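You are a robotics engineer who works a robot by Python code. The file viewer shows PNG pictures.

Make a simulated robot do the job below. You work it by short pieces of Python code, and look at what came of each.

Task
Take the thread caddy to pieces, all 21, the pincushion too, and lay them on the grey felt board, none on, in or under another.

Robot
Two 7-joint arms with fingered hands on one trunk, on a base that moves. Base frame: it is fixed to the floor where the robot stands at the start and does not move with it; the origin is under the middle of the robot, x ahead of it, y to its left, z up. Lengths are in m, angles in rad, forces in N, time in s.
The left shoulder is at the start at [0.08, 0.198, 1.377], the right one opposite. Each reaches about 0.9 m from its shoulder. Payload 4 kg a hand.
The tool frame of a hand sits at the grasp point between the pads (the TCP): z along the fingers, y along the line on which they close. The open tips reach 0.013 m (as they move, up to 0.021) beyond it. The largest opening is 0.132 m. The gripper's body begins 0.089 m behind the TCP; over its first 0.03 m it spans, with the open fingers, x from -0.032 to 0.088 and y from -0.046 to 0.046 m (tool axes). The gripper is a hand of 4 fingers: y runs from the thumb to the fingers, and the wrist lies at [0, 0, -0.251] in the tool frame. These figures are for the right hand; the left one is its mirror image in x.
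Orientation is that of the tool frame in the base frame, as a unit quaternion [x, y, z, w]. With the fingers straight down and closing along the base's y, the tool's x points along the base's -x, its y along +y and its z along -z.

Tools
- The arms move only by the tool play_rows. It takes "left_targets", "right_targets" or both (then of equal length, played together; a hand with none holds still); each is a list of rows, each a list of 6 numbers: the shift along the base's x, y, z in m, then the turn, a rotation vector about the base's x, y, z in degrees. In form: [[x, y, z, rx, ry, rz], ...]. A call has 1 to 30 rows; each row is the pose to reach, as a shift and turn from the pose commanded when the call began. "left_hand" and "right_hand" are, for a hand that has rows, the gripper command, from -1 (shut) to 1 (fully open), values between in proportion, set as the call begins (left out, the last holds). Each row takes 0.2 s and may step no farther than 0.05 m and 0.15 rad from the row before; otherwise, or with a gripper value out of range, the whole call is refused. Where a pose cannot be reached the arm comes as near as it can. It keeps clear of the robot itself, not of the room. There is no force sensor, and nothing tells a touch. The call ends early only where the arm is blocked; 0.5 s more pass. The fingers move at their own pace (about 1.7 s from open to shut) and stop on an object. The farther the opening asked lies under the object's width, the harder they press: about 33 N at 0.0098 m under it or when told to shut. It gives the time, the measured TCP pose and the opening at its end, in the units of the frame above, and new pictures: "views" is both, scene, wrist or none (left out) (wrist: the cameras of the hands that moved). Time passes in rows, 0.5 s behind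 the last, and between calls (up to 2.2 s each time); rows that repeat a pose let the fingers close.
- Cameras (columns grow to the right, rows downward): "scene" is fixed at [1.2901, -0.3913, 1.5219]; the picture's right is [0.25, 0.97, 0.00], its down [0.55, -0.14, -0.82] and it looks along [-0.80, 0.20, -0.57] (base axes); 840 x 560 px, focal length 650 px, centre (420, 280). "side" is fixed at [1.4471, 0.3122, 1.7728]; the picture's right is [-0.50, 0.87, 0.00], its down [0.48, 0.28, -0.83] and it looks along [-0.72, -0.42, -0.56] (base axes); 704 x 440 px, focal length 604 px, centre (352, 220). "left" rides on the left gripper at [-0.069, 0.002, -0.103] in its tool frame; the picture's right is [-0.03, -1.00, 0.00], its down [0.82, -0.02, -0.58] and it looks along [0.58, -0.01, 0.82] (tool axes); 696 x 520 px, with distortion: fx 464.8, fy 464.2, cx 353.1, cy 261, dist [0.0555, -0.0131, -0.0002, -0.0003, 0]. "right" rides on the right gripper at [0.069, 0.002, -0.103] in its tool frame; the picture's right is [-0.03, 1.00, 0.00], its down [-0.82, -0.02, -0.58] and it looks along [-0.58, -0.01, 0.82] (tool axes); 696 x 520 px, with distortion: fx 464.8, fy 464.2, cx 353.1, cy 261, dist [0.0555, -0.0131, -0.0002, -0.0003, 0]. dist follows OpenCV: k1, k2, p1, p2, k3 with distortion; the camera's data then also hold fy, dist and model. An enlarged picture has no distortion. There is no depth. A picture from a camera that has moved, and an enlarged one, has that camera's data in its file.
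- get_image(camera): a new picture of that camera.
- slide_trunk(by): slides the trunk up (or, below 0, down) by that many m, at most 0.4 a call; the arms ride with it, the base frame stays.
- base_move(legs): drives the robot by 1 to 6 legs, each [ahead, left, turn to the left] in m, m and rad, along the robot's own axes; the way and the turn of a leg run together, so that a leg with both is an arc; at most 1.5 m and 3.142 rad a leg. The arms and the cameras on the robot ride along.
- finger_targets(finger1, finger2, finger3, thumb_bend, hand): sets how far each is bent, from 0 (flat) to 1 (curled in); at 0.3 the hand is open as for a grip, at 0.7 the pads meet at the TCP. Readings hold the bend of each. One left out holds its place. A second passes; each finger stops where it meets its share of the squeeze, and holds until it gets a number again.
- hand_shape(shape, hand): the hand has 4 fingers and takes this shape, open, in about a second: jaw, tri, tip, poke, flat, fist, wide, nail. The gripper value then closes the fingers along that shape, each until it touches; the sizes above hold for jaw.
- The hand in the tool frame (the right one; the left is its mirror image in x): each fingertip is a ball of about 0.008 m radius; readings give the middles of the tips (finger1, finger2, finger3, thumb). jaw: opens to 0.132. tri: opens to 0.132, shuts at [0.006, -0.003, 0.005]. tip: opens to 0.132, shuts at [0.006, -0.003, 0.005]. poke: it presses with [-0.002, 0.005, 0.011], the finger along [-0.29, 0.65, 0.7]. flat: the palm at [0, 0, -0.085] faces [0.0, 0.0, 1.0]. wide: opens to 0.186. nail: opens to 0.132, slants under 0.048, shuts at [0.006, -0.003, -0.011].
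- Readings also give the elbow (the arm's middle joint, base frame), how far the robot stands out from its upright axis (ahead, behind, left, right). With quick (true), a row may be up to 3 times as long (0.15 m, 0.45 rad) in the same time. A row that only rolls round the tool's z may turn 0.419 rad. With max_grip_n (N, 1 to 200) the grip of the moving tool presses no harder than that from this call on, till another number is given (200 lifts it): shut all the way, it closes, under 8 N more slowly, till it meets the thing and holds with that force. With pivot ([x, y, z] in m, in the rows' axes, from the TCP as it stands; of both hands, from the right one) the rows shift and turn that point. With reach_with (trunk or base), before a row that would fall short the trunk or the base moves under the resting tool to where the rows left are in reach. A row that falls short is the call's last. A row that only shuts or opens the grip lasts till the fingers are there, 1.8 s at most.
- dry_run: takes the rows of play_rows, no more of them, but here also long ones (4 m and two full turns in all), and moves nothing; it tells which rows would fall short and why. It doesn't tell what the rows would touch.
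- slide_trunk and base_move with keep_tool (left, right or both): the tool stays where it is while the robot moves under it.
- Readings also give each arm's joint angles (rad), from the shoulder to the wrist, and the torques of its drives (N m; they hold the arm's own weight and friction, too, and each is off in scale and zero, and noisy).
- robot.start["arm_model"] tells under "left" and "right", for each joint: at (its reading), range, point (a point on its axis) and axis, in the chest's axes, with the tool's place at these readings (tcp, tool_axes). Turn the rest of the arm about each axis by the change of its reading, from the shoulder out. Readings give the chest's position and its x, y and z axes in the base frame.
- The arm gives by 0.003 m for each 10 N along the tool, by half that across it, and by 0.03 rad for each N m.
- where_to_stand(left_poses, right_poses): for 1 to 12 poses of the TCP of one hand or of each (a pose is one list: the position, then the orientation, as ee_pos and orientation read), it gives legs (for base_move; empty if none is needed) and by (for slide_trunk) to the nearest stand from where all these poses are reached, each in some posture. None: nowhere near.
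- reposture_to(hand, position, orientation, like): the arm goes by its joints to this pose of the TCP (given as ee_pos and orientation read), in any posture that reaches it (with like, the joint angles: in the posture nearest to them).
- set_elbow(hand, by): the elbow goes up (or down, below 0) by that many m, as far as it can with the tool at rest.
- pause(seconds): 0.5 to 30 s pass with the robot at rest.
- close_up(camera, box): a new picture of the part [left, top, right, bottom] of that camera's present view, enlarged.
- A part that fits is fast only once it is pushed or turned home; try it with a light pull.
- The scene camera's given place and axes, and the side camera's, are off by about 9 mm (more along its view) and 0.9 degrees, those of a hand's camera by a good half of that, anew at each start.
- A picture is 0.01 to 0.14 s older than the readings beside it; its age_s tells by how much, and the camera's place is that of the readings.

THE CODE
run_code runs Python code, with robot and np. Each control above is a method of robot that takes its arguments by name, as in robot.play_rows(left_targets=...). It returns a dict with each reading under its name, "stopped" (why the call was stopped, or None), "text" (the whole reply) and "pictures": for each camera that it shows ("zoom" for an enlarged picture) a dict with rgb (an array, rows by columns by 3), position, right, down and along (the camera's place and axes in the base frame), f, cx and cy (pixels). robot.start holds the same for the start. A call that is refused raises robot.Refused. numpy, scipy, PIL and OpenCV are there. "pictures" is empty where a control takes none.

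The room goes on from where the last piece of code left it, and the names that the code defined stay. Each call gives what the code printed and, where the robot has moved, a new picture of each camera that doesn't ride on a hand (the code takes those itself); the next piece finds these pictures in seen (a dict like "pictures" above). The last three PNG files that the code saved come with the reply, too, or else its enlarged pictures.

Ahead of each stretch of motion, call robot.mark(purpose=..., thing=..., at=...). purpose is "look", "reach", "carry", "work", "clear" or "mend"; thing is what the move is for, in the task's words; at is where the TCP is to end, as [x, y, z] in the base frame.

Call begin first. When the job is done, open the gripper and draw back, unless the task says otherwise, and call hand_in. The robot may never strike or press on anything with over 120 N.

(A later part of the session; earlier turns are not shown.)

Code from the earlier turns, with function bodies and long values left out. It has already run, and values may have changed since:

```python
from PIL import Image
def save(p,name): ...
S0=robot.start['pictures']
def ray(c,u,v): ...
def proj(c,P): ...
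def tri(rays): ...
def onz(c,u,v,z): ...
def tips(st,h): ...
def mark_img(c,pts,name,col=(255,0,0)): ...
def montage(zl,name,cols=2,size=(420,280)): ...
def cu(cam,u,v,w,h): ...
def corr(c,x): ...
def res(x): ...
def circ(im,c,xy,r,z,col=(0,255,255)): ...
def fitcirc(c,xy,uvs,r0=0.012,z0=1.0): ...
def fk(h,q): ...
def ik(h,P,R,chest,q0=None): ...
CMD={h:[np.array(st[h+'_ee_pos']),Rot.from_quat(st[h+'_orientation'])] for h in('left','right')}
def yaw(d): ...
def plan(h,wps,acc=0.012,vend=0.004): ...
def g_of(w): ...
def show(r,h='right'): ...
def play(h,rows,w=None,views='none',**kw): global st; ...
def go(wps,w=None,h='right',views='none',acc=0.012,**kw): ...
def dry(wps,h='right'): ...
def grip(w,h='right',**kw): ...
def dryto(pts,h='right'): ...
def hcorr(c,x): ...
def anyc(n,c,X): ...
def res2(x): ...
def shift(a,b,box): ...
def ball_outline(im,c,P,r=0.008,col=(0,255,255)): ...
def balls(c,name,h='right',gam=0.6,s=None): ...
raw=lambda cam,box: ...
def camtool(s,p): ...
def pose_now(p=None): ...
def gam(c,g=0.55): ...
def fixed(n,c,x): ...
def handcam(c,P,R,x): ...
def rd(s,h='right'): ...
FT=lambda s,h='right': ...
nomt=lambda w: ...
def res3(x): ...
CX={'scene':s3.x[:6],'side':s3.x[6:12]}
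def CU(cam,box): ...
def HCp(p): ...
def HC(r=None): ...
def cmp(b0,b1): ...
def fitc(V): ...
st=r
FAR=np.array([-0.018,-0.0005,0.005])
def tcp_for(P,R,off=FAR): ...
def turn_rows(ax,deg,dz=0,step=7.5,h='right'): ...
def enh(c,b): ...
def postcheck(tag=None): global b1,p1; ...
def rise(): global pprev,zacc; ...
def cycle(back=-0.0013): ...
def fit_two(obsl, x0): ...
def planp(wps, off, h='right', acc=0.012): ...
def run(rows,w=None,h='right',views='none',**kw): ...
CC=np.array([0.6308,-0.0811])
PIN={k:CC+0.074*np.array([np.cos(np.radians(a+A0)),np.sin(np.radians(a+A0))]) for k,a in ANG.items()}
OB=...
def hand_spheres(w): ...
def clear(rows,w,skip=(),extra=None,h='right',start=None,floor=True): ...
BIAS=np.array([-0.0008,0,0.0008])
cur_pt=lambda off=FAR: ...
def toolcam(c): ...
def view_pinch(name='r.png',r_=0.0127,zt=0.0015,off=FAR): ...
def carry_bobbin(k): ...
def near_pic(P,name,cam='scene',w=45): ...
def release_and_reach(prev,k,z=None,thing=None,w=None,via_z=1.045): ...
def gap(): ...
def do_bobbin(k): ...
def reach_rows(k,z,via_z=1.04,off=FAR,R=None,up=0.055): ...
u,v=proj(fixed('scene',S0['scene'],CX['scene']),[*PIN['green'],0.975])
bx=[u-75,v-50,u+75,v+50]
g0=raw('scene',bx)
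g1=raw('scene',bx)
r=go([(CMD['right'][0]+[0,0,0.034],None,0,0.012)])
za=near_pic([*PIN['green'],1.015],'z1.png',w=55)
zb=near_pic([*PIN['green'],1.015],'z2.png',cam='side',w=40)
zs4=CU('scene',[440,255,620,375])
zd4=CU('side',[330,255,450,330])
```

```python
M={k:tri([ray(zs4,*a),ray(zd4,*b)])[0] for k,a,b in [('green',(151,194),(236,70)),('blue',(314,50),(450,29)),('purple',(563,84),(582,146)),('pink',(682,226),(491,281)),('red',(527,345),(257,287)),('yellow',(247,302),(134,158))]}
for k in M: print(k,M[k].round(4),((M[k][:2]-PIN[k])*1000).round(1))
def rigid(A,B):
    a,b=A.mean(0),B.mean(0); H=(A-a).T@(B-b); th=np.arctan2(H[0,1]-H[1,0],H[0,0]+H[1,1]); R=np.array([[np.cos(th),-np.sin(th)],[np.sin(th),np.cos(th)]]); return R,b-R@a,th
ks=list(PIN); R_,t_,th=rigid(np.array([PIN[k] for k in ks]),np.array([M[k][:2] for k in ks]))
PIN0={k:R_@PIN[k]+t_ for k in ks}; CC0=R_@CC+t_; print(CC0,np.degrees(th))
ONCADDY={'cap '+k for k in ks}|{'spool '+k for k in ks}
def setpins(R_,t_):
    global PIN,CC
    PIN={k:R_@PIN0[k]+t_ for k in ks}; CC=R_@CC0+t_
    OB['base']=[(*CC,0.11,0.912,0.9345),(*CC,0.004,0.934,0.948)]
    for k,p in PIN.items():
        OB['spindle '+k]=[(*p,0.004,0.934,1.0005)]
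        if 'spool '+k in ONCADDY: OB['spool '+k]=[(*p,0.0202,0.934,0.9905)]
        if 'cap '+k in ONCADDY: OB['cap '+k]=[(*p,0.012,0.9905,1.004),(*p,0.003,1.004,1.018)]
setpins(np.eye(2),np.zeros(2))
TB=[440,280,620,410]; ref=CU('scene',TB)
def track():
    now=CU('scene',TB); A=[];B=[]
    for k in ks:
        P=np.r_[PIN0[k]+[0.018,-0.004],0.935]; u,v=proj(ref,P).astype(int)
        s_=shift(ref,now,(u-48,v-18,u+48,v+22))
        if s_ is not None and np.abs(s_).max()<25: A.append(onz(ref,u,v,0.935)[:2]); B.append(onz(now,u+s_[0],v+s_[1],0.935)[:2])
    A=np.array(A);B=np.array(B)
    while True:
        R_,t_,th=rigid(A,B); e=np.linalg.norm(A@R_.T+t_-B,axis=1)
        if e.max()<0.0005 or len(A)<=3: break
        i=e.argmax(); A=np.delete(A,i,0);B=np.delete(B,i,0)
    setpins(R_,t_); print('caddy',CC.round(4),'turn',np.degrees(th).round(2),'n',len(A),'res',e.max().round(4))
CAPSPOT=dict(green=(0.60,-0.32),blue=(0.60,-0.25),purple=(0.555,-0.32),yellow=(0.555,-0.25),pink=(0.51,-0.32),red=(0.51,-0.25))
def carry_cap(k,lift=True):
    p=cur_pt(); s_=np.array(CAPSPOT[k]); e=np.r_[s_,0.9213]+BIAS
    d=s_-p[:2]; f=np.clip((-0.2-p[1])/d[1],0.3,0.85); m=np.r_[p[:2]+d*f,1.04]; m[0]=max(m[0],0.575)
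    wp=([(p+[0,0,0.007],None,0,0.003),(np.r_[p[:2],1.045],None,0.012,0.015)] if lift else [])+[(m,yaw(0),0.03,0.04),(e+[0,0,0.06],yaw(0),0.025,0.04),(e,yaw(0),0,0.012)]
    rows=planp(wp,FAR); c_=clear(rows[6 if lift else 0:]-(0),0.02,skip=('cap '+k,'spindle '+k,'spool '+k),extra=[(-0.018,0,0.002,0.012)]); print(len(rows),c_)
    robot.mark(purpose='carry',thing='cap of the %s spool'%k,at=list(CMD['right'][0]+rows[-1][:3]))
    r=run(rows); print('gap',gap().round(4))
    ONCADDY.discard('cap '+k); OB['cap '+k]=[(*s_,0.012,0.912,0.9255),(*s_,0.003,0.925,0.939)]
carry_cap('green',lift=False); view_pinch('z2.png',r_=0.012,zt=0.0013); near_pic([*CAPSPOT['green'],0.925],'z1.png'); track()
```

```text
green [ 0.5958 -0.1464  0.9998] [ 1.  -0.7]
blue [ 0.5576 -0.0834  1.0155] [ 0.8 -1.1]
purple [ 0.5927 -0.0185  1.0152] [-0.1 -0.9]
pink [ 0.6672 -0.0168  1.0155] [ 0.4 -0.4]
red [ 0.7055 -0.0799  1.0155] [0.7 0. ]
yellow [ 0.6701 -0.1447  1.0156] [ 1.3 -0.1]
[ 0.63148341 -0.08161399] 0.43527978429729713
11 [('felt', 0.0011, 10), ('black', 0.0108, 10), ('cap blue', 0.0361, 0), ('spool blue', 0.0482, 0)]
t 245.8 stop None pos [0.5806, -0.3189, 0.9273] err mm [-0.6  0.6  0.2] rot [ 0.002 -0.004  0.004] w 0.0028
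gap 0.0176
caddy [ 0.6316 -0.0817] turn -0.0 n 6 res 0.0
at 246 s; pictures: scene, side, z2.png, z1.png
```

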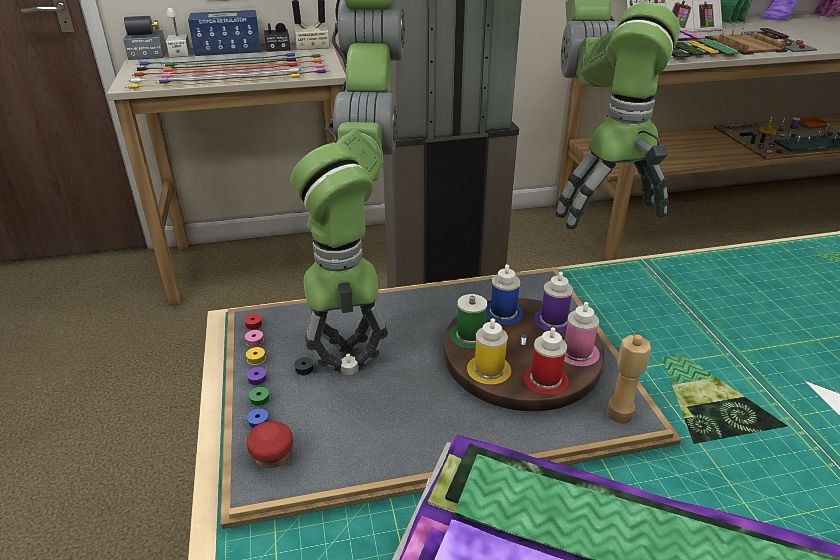

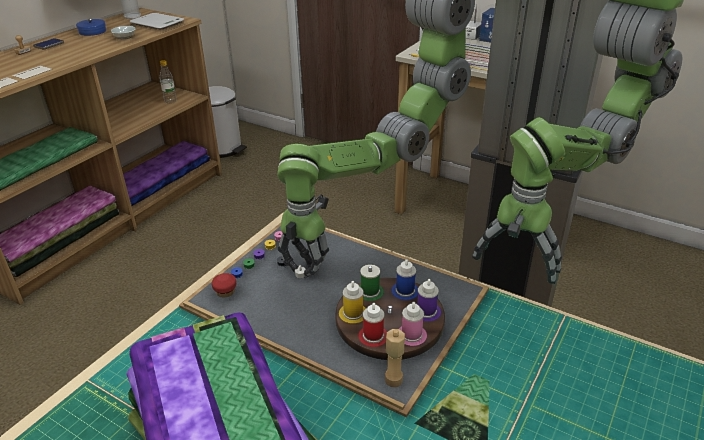

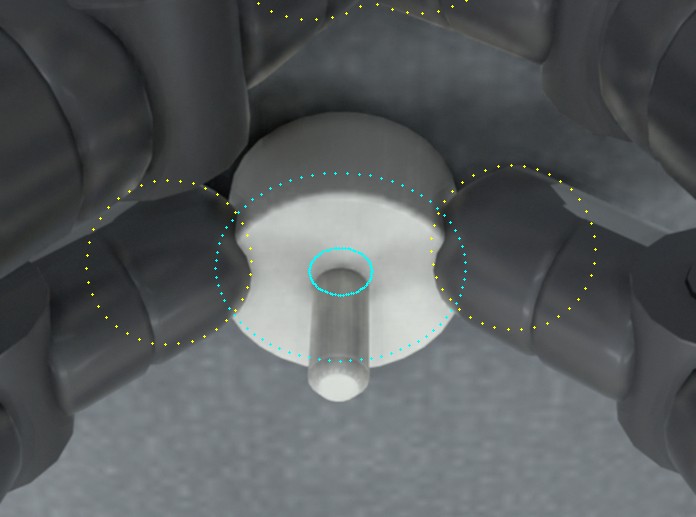

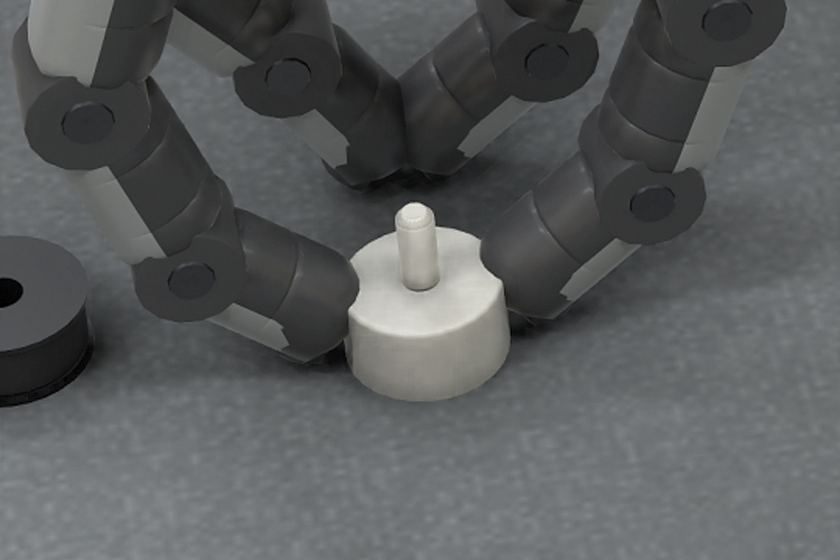

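```python
ZC=0.9997; WC=0.042
def next_cap(prev,k):
    rows=reach_rows(k,ZC,via_z=1.036); c_=clear(rows,WC); print(len(rows),c_); assert min(a for n,a,b in c_ if n!='felt')>0.002
    t=robot.dry_run(right_targets=rows.tolist())['text']; assert 'every row' in t,t
    robot.mark(purpose='clear',thing='cap of the %s spool'%prev,at=list(CMD['right'][0]+[0,0,0.04]))
    grip(WC)
    robot.mark(purpose='reach',thing='cap of the %s spool'%k,at=list(CMD['right'][0]+rows[-1][:3]))
    play('right',rows)
    view_pinch(r_=0.012,zt=0.0013); near_pic([*CAPSPOT[prev],0.925],'z1.png',w=70)
next_cap('green','blue')
```

```text
13 [('spool blue', 0.004, 12), ('felt', 0.0044, 0), ('cap green', 0.0075, 0), ('cap blue', 0.0075, 12)]
t 246.8 stop None pos [0.5797, -0.3182, 0.9263] err mm [-1.5  1.3 -0.8] rot [ 0.002 -0.004  0.004] w 0.0421
t 249.8 stop None pos [0.5395, -0.0824, 1.0035] err mm [ 0.7  0.5 -2. ] rot [ 0.002 -0.004  0.004] w 0.0421
at 250 s; pictures: scene, side, r.png, z1.png
```

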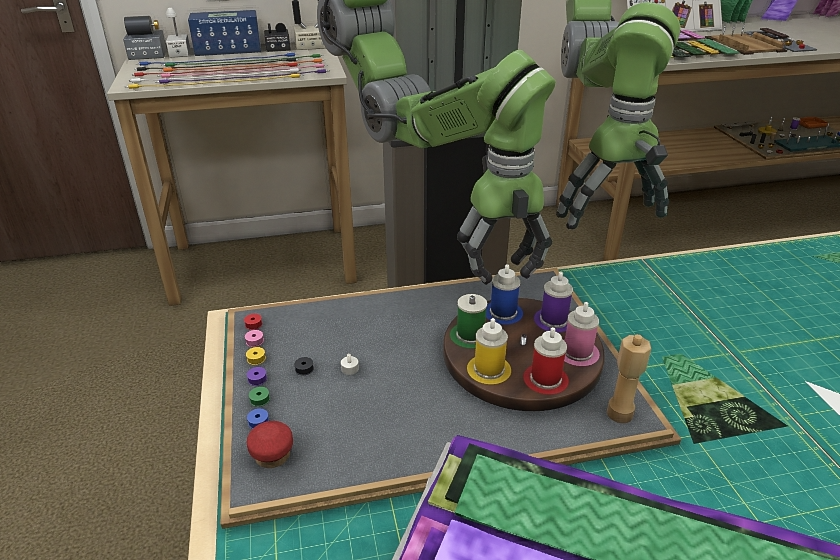

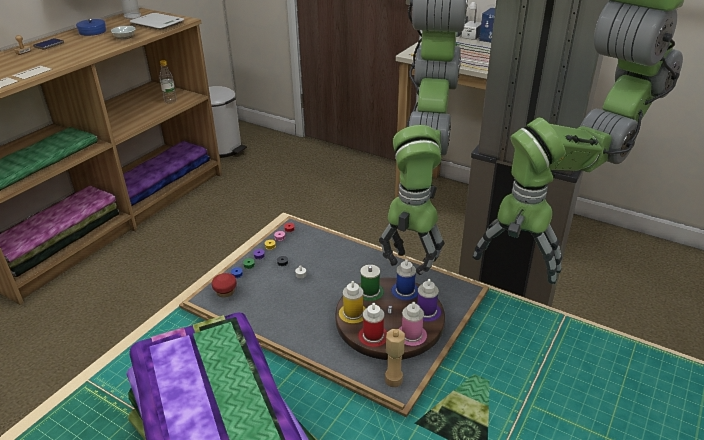

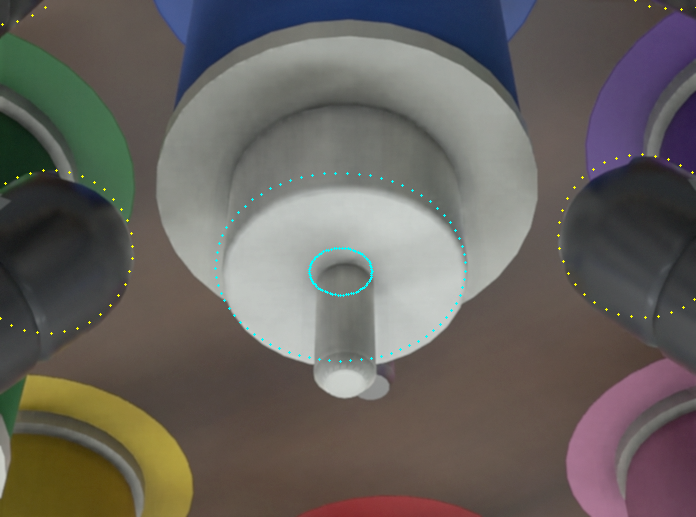

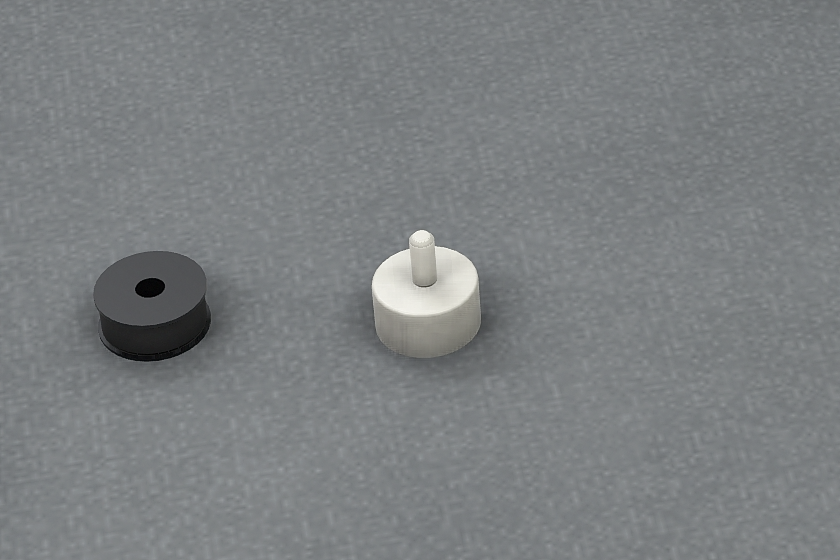

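```python
def do_cap(k):
    t0=st['right_joint torques'][2]
    r=grip(0.0,max_grip_n=22); print('gap',gap().round(4)); assert 0.014<gap()<0.0235
    robot.mark(purpose='work',thing='cap of the %s spool'%k,at=list(CMD['right'][0]+[0,0,0.007]))
    r=go([(CMD['right'][0]+[0,0,0.007],None,0,0.002)]); dt=r['right_joint torques'][2]-t0; print('gap',gap().round(4),'extra torque',round(dt,2))
    near_pic([*PIN[k],0.985],'z2.png',w=75)
    assert dt<1.0 and 0.014<gap()<0.0235
    p=cur_pt(); s_=np.array(CAPSPOT[k]); e=np.r_[s_,0.9213]+BIAS
    d=s_-p[:2]; f=np.clip((-0.2-p[1])/d[1],0.3,0.85); m=np.r_[p[:2]+d*f,1.036]; m[0]=max(m[0],0.575)
    wp=[(np.r_[p[:2],1.04],None,0.012,0.015),(m,yaw(0),0.03,0.04),(e+[0,0,0.06],yaw(0),0.025,0.04),(e,yaw(0),0,0.012)]
    rows=planp(wp,FAR); c_=clear(rows,0.02,skip=('cap '+k,'spindle '+k,'spool '+k),extra=[(-0.018,0,0.002,0.012)]); print(len(rows),c_)
    assert min(a for n,a,b in c_ if n!='felt')>0.003
    robot.mark(purpose='carry',thing='cap of the %s spool'%k,at=list(CMD['right'][0]+rows[-1][:3]))
    r=run(rows); print('gap',gap().round(4)); assert 0.014<gap()<0.0235
    ONCADDY.discard('cap '+k); OB['cap '+k]=[(*s_,0.012,0.912,0.9255),(*s_,0.003,0.925,0.939)]
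    track()
do_cap('blue'); next_cap('blue','purple')
```

```text
t 254.9 stop None pos [0.5393, -0.0825, 1.004] err mm [ 0.5  0.4 -1.5] rot [ 0.    -0.002  0.004] w 0.0063
gap 0.0175
t 256.2 stop None pos [0.5384, -0.0844, 1.0118] err mm [-0.4 -1.5 -0.7] rot [ 0.002 -0.004  0.004] w 0.0063
gap 0.0167 extra torque 0.1
12 [('felt', 0.0011, 11), ('base', 0.0156, 11), ('cap green', 0.0156, 11), ('spool green', 0.0254, 10)]
t 259.1 stop None pos [0.5826, -0.25, 0.9272] err mm [ 1.4 -0.5  0.1] rot [ 0.    -0.004  0.004] w 0.0064
gap 0.0167
caddy [ 0.6315 -0.0815] turn -0.03 n 6 res 0.0001
13 [('spool purple', 0.004, 12), ('felt', 0.0044, 0), ('cap blue', 0.0075, 0), ('cap purple', 0.0075, 12)]
t 260.4 stop None pos [0.5832, -0.2494, 0.9282] err mm [2.  0.1 1.1] rot [ 0.002 -0.004  0.004] w 0.0424
t 263.4 stop None pos [0.5747, -0.0164, 1.0055] err mm [0.5 1.4 0. ] rot [ 0.    -0.004  0.004] w 0.0424
at 263 s; pictures: scene, side, z2.png, r.png, z1.png
```

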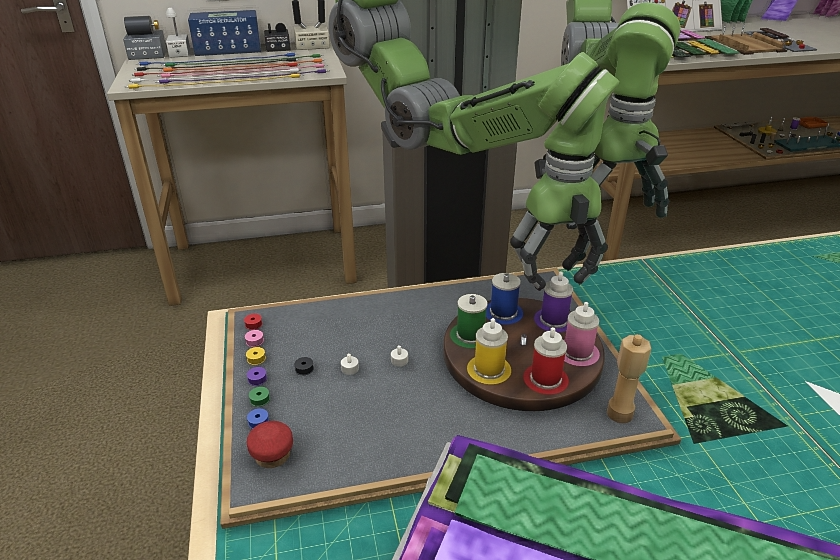

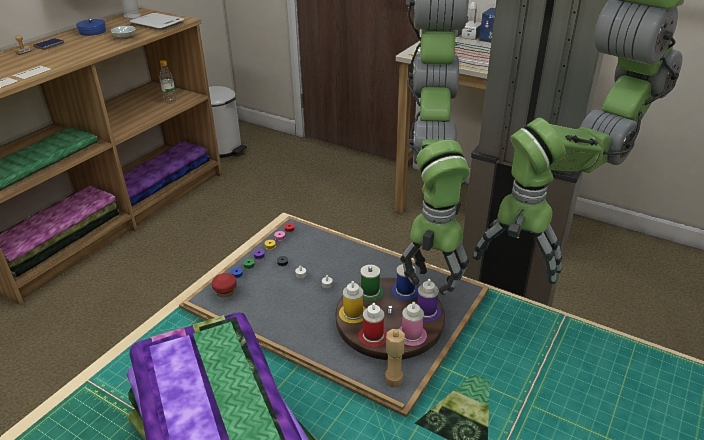

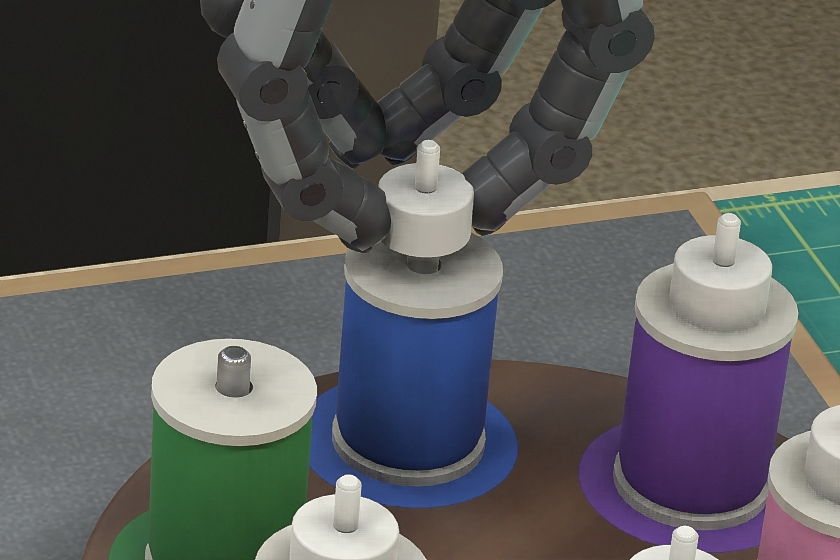

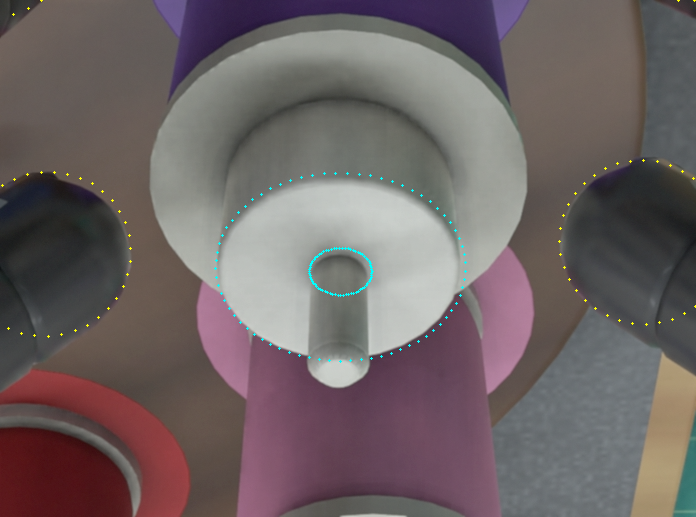

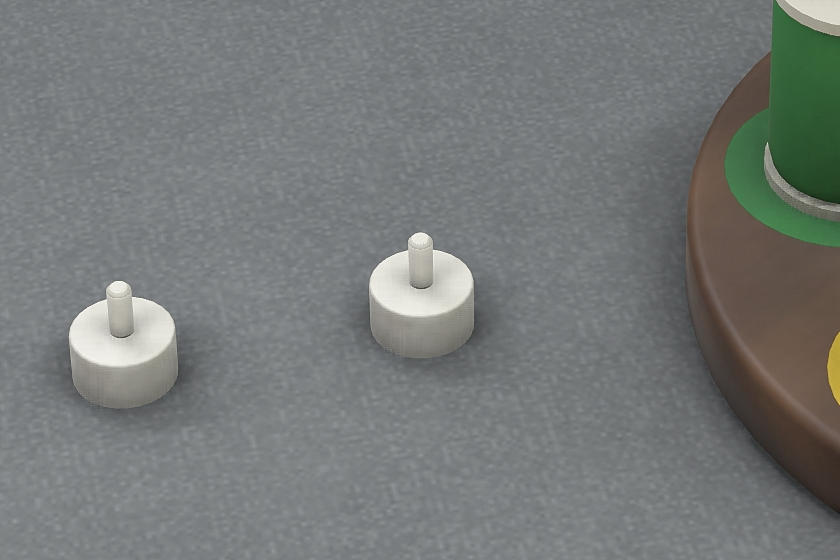

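```python
do_cap('purple'); next_cap('purple','yellow')
```

```text
t 265.7 stop None pos [0.573, -0.0172, 1.0052] err mm [-1.2  0.6 -0.3] rot [ 0.    -0.004  0.004] w 0.0037
gap 0.0167
t 266.9 stop None pos [0.5748, -0.0185, 1.0085] err mm [ 0.6 -0.7 -4. ] rot [0.    0.    0.004] w 0.0038
gap 0.0166 extra torque 3.89
Traceback (most recent call last):
  File "code78", line 2, in <module>
    do_cap('purple'); next_cap('purple','yellow')
    ~~~~~~^^^^^^^^^^
  File "code77", line 8, in do_cap
    assert dt<1.0 and 0.014<gap()<0.0235
           ^^^^^^^^^^^^^^^^^^^^^^^^^^^^^
AssertionError
at 267 s; pictures: scene, side, z2.png
```

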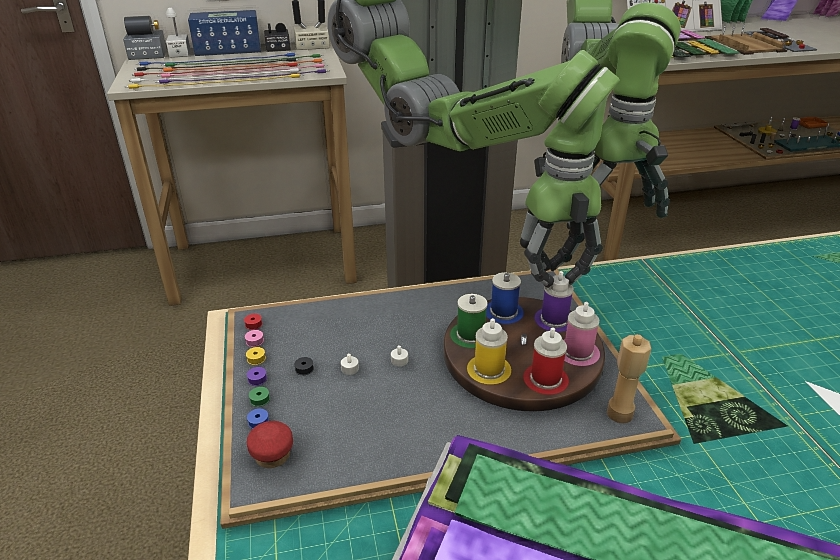

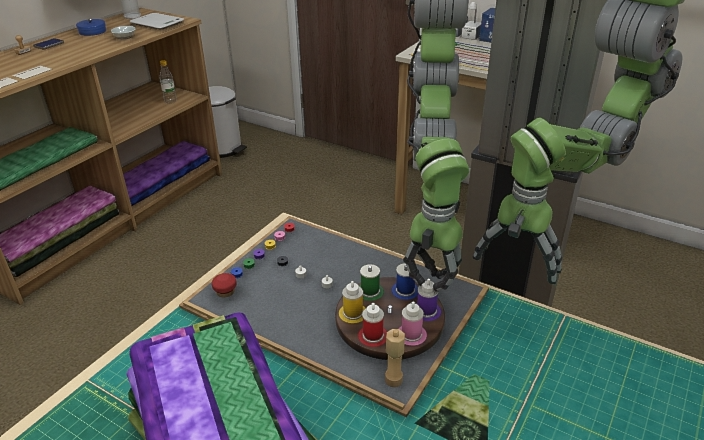

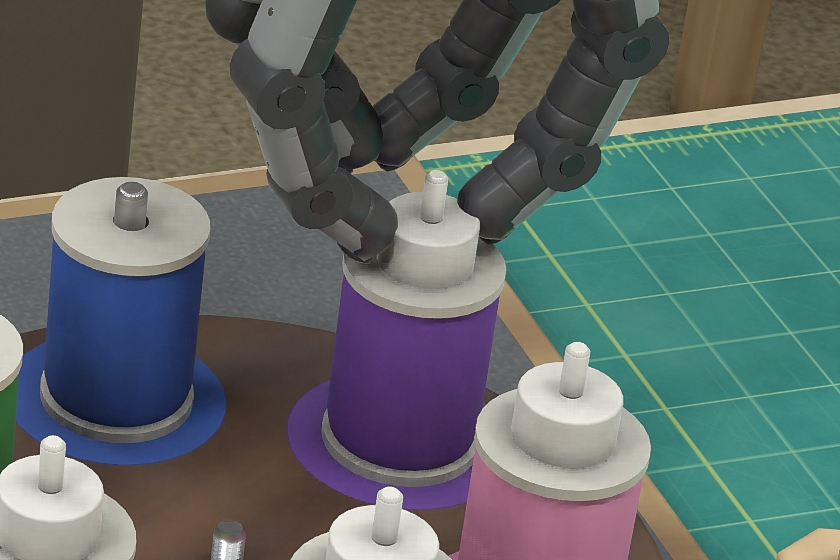

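```python
now=CU('scene',TB)
for k in ks:
    P=np.r_[PIN0[k]+[0.018,-0.004],0.935]; u,v=proj(ref,P).astype(int); print(k,shift(ref,now,(u-48,v-18,u+48,v+22)))
print('px per mm up',(proj(ref,[*PIN0['purple'],0.936])-proj(ref,[*PIN0['purple'],0.935])).round(2))
save(now,'z1.png'); view_pinch(r_=0.012,zt=0.0013); print(st['right_joint torques'],st['right_fingertips'])
near_pic([0.6,0.01,0.93],'z2.png',cam='side',w=50)
```

```text
red [0.1  0.27]
pink [ 1.58 -0.85]
purple [-0.54 -0.18]
blue [-1.58 -0.95]
green [-0.46 -1.04]
yellow [0.   0.13]
px per mm up [ 0.34 -2.36]
[-3.49, 13.83, 15.83, 8.51, -0.16, -0.03, -0.15] [[0.0183, 0.0059, 0.0045], [-0.0176, 0.0168, 0.0041], [-0.0181, -0.0158, 0.0057], [0.0186, -0.0039, 0.0045]]
at 267 s; pictures: z1.png, r.png, z2.png
```

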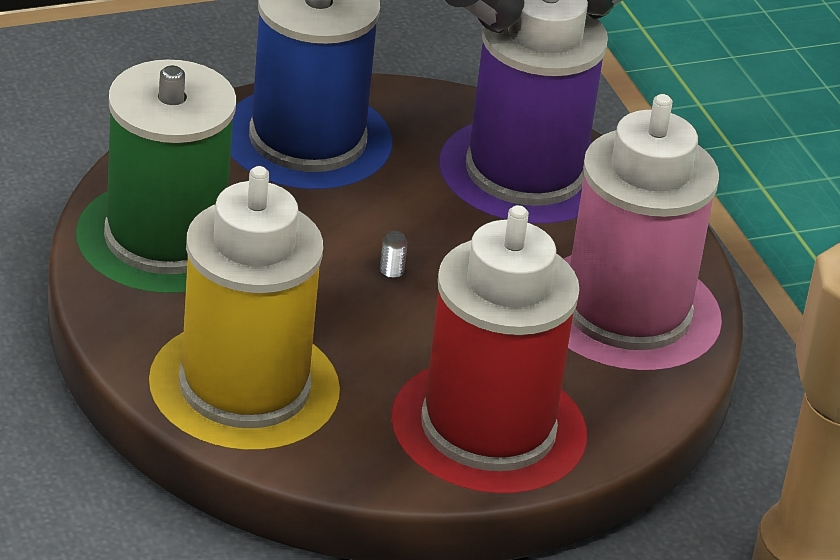

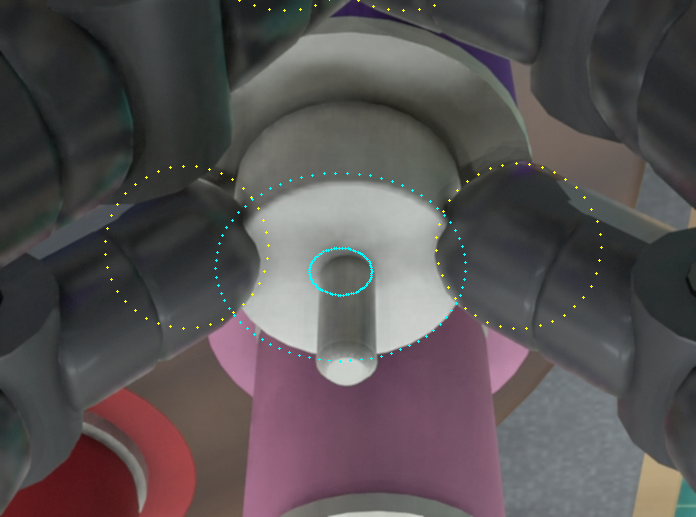

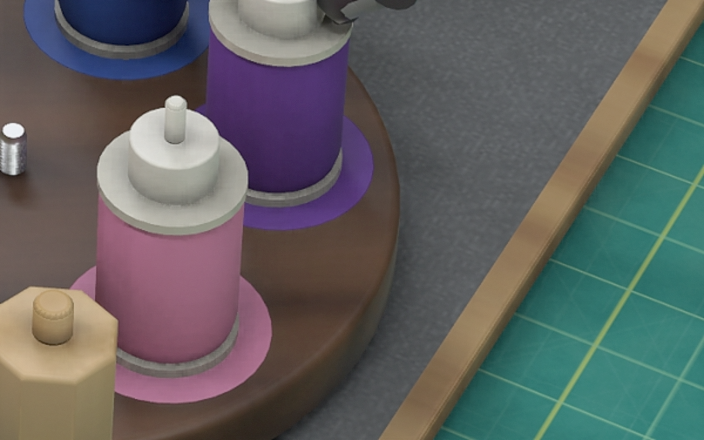

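```python
r=play('right',[[0,0,0,0,0,0],[0,0,0.0015,0,0,0],[0,0.0003,0.0035,0,0,0]],max_grip_n=30); print('gap',gap().round(4),r['right_joint torques'])
now=CU('scene',TB)
for k in ks:
    P=np.r_[PIN0[k]+[0.018,-0.004],0.935]; u,v=proj(ref,P).astype(int); print(k,shift(ref,now,(u-48,v-18,u+48,v+22)))
near_pic([*PIN['purple'],0.985],'z2.png',w=75); view_pinch(r_=0.012,zt=0.0013)
```

```text
t 267.9 stop None pos [0.5736, -0.0159, 1.0166] err mm [-0.6  1.6  0.6] rot [ 0.004 -0.002  0.002] w 0.0023
gap -0.0016 [-1.69, 11.04, 12.3, 6.01, -0.86, -0.82, -0.15]
red [0.82 1.41]
pink [2.49 2.31]
purple [0.9  1.71]
blue [1.55 1.65]
green [ 0.93 -0.21]
yellow [0.89 0.61]
at 268 s; pictures: scene, side, z2.png, r.png
```

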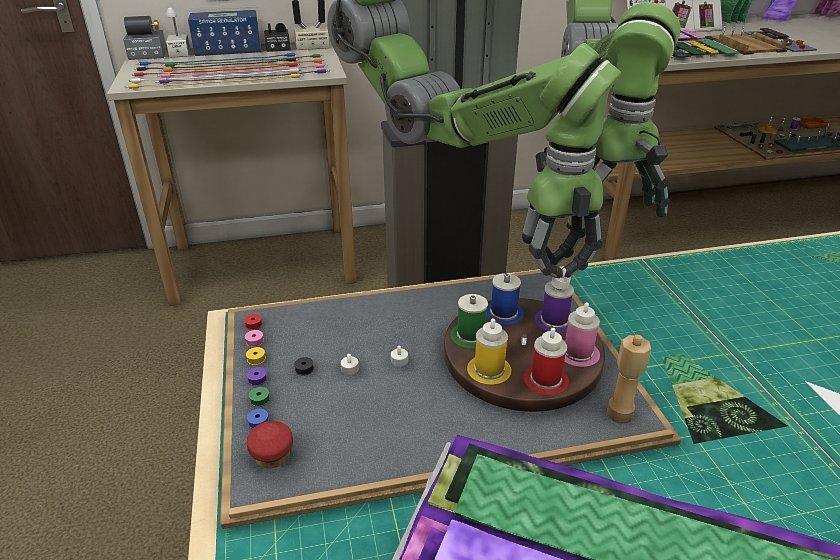

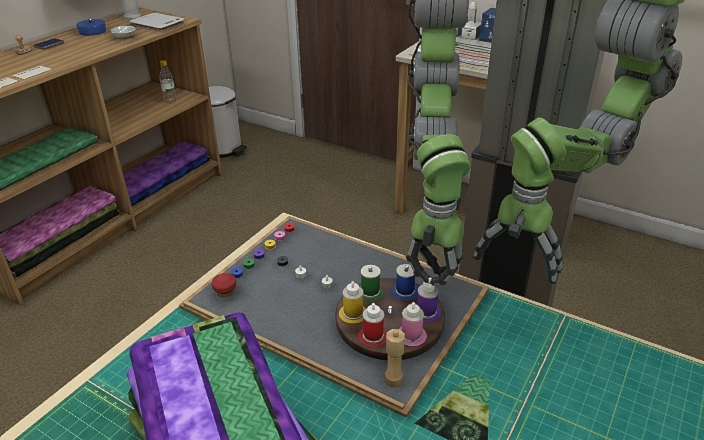

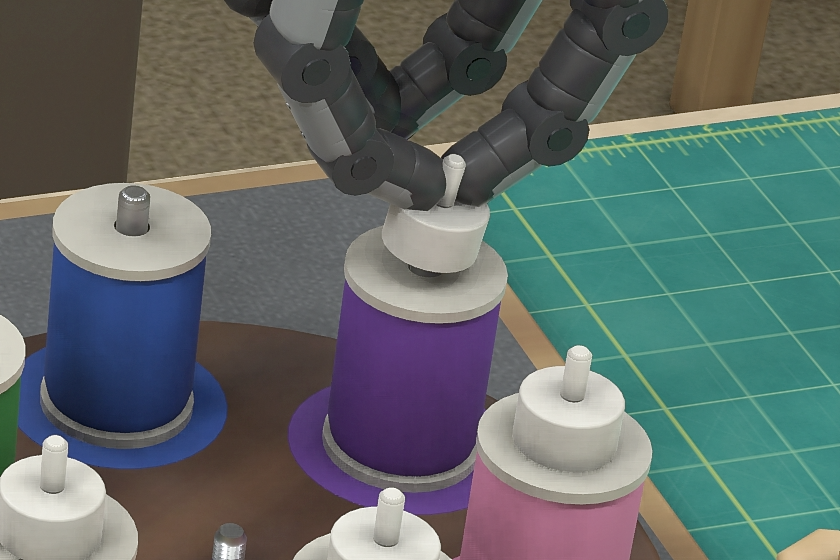

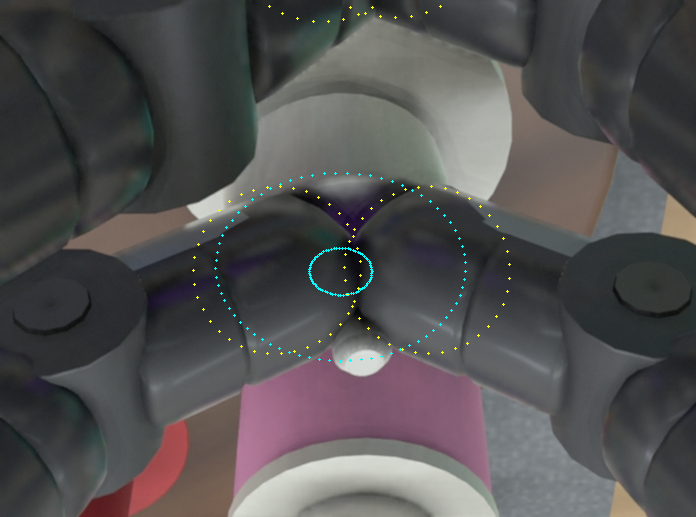

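```python
track()
tg=tcp_for(np.r_[PIN['purple'],0.9995]+BIAS,yaw(0)); d=tg-CMD['right'][0]
robot.mark(purpose='mend',thing='cap of the purple spool',at=list(tg))
rows=[list(d*f)+[0,0,0] for f in (0.05,0.15,0.3,0.6,0.9,1.0)]
r=play('right',rows,w=WC)
near_pic([*PIN['purple'],0.985],'z2.png',w=75); view_pinch(r_=0.012,zt=0.0013); near_pic([*PIN['purple'],0.995],'z1.png',cam='side',w=36)
```

```text
caddy [ 0.6322 -0.0814] turn -0.21 n 6 res 0.0005
t 270.0 stop None pos [0.5754, -0.0165, 1.0049] err mm [ 0.3  1.1 -0.4] rot [ 0.002 -0.004  0.002] w 0.0423
at 270 s; pictures: scene, side, z2.png, r.png, z1.png
```

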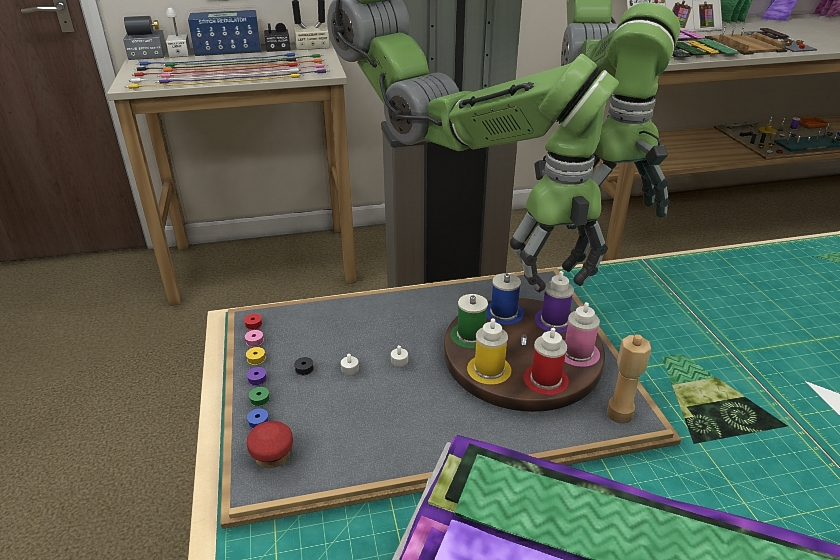

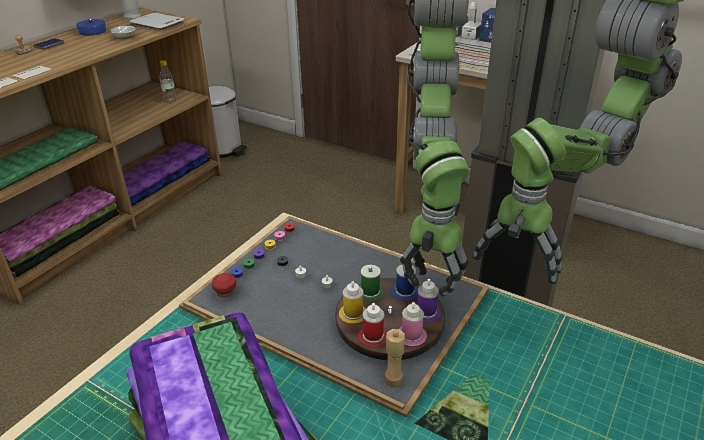

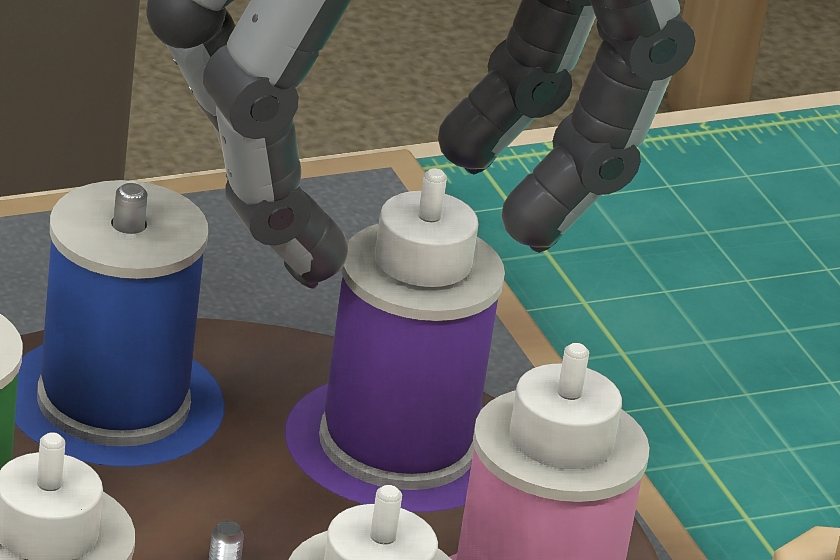

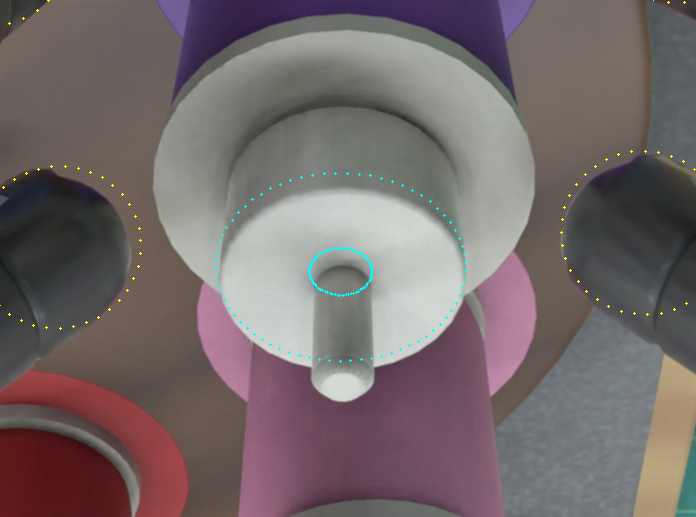

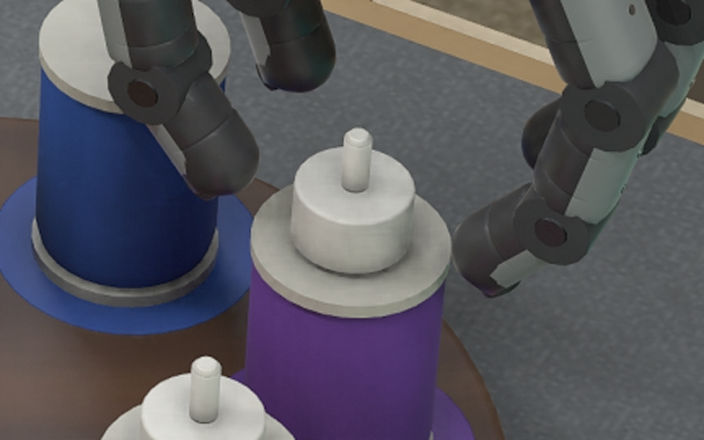

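```python
ZC=0.9988
do_cap('purple'); next_cap('purple','yellow')
```

```text
t 275.1 stop None pos [0.5753, -0.0165, 1.0048] err mm [ 0.2  1.1 -0.5] rot [ 0.    -0.006  0.002] w 0.0058
gap 0.015
t 276.3 stop None pos [0.5761, -0.0178, 1.0107] err mm [ 1.  -0.2 -1.6] rot [ 0.002 -0.006  0.002] w 0.0058
gap 0.0161 extra torque 0.33
16 [('felt', 0.0011, 15), ('black', 0.0189, 15), ('cap green', 0.0218, 15), ('spool blue', 0.0232, 0)]
t 280.2 stop None pos [0.5373, -0.3187, 0.9258] err mm [ 1.1  0.8 -1.3] rot [ 0.002 -0.004  0.002] w 0.0058
gap 0.0161
caddy [ 0.632  -0.0814] turn -0.21 n 6 res 0.0004
12 [('spool yellow', 0.0033, 11), ('felt', 0.0044, 0), ('cap purple', 0.0075, 0), ('cap yellow', 0.0075, 11)]
t 281.5 stop None pos [0.5372, -0.3187, 0.926] err mm [ 1.   0.8 -1.1] rot [ 0.002 -0.006  0.002] w 0.0426
t 284.3 stop None pos [0.653, -0.1438, 1.0064] err mm [1.5 0.4 1.8] rot [ 0.002 -0.004  0.002] w 0.0422
at 284 s; pictures: scene, side, z2.png, r.png, z1.png
```

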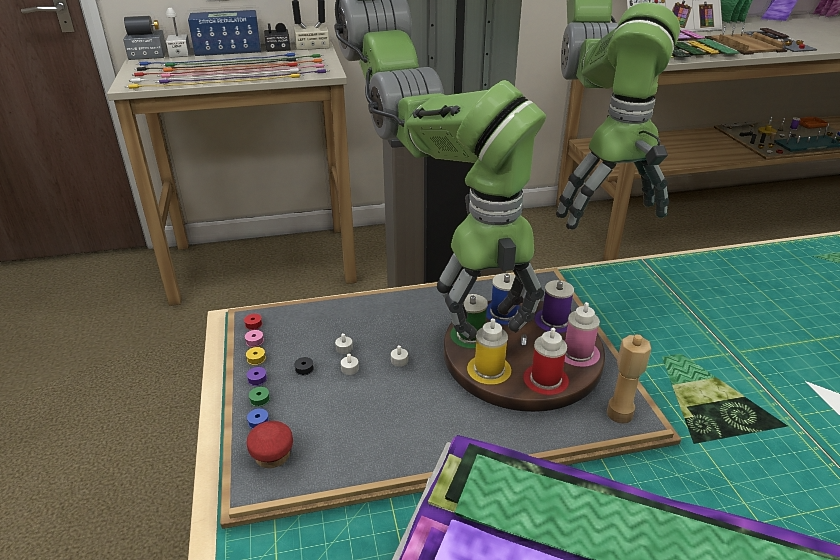

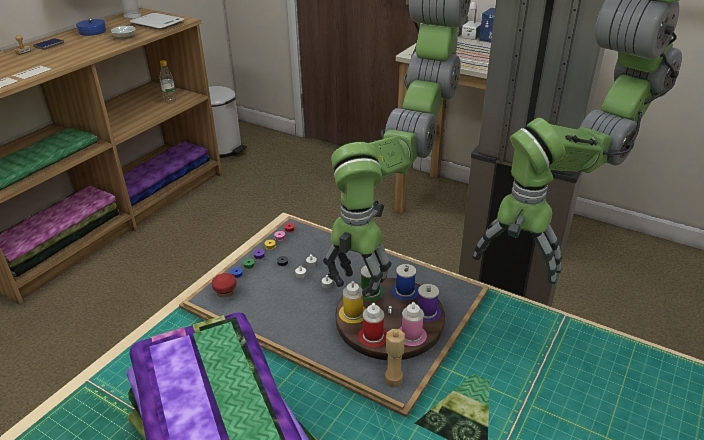

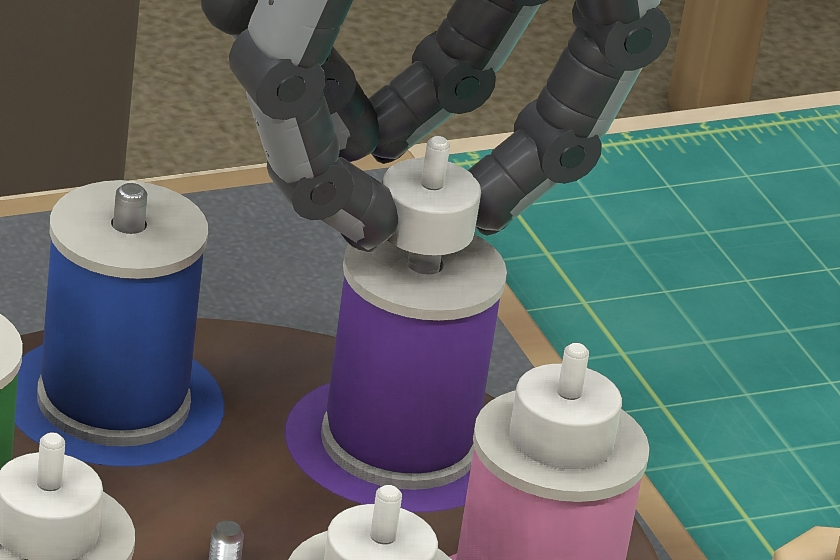

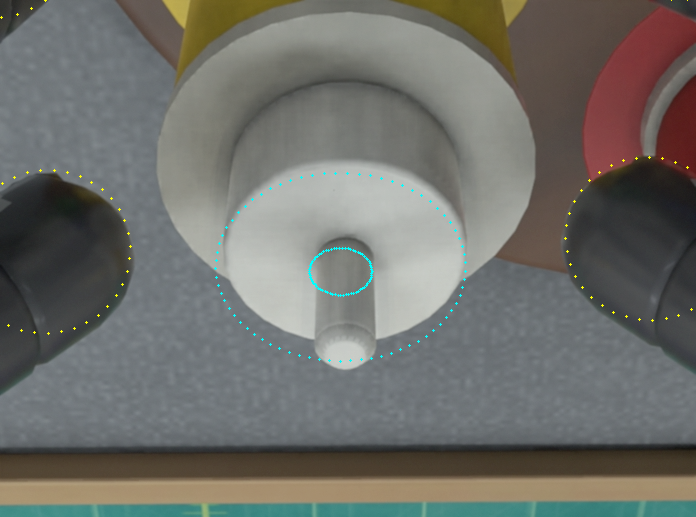

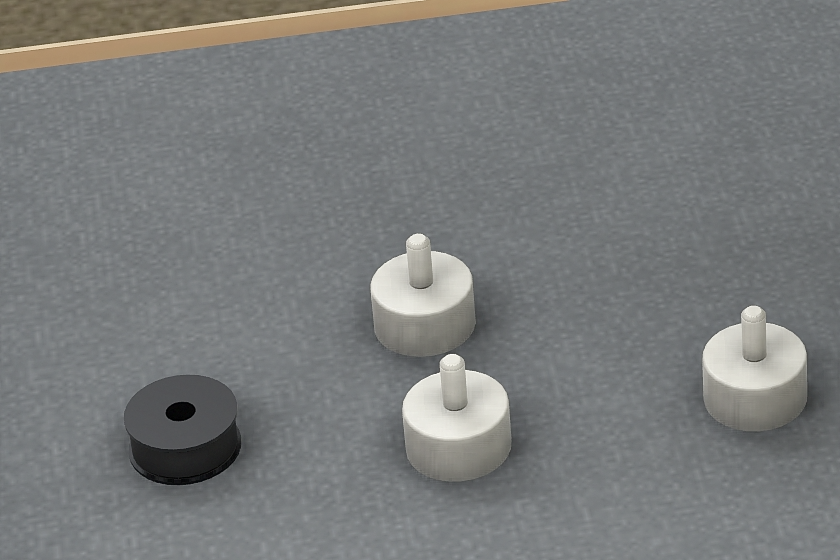

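```python
def do_cap(k,fix=(0,0,0),pull=0.010):
    t0=st['right_joint torques'][2]
    r=play('right',[list(fix)+[0,0,0]]*8,w=0.0,max_grip_n=22) if np.any(fix) else grip(0.0,max_grip_n=22)
    print('gap',gap().round(4),r['right_fingertips']); assert 0.013<gap()<0.0225
    robot.mark(purpose='work',thing='cap of the %s spool'%k,at=list(CMD['right'][0]+[0,0,pull]))
    r=go([(CMD['right'][0]+[0,0,pull],None,0,0.003)]); dt=r['right_joint torques'][2]-t0; print('gap',gap().round(4),'extra torque',round(dt,2))
    near_pic([*PIN[k],0.985],'z2.png',w=75)
    assert dt<1.0 and 0.013<gap()<0.0235
    p=cur_pt(); s_=np.array(CAPSPOT[k]); e=np.r_[s_,0.9213]+BIAS
    d=s_-p[:2]; f=np.clip((-0.2-p[1])/d[1],0.3,0.85); m=np.r_[p[:2]+d*f,1.036]; m[0]=max(m[0],0.575)
    wp=[(np.r_[p[:2],1.04],None,0.012,0.015),(m,yaw(0),0.03,0.04),(e+[0,0,0.06],yaw(0),0.025,0.04),(e,yaw(0),0,0.012)]
    rows=planp(wp,FAR); c_=clear(rows,0.02,skip=('cap '+k,'spindle '+k,'spool '+k),extra=[(-0.018,0,0.002,0.012)]); print(len(rows),c_)
    assert min(a for n,a,b in c_ if n!='felt')>0.003
    robot.mark(purpose='carry',thing='cap of the %s spool'%k,at=list(CMD['right'][0]+rows[-1][:3]))
    r=run(rows); print('gap',gap().round(4)); assert 0.013<gap()<0.0235
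    ONCADDY.discard('cap '+k); OB['cap '+k]=[(*s_,0.012,0.912,0.9255),(*s_,0.003,0.925,0.939)]
    track()
ZC=0.9980
do_cap('yellow',fix=(-0.0015,0,-0.0023)); next_cap('yellow','pink')
```

```text
t 286.4 stop None pos [0.6519, -0.1423, 1.0026] err mm [1.9 1.9 0.3] rot [ 0.002 -0.006  0.002] w 0.0065
gap 0.0261 [[0.0172, 0.0054, 0.0057], [-0.0178, 0.0202, 0.0051], [-0.018, -0.0219, 0.0047], [0.0177, -0.0039, 0.0046]]
Traceback (most recent call last):
  File "code83", line 20, in <module>
    do_cap('yellow',fix=(-0.0015,0,-0.0023)); next_cap('yellow','pink')
    ~~~~~~^^^^^^^^^^^^^^^^^^^^^^^^^^^^^^^^^^
  File "code83", line 5, in do_cap
    print('gap',gap().round(4),r['right_fingertips']); assert 0.013<gap()<0.0225
                                                              ^^^^^^^^^^^^^^^^^^
AssertionError
at 286 s; pictures: scene, side
```

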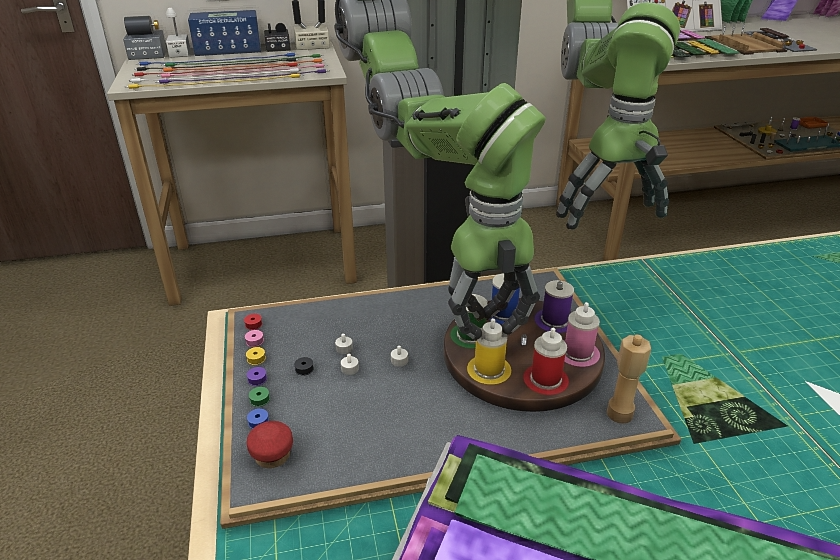

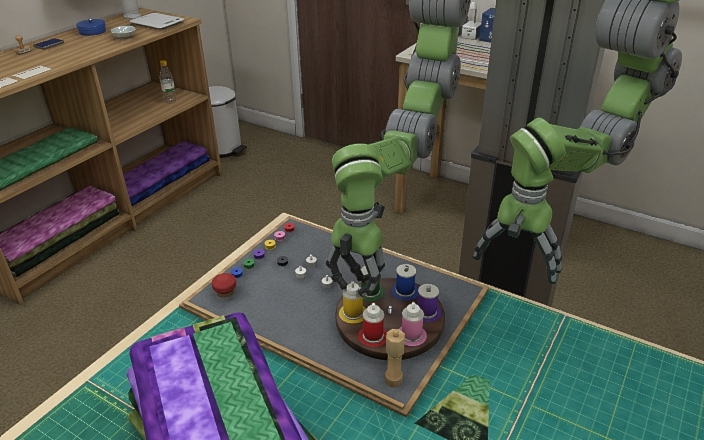

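```python
view_pinch(r_=0.012,zt=0.0013); near_pic([*PIN['yellow'],0.995],'z1.png',w=36); near_pic([*PIN['yellow'],0.995],'z2.png',cam='side',w=30); print(st['right_joint torques'])
```

```text
[-3.1, 11.12, 12.93, 6.34, -0.23, 0.13, -0.16]
at 287 s; pictures: r.png, z1.png, z2.png
```

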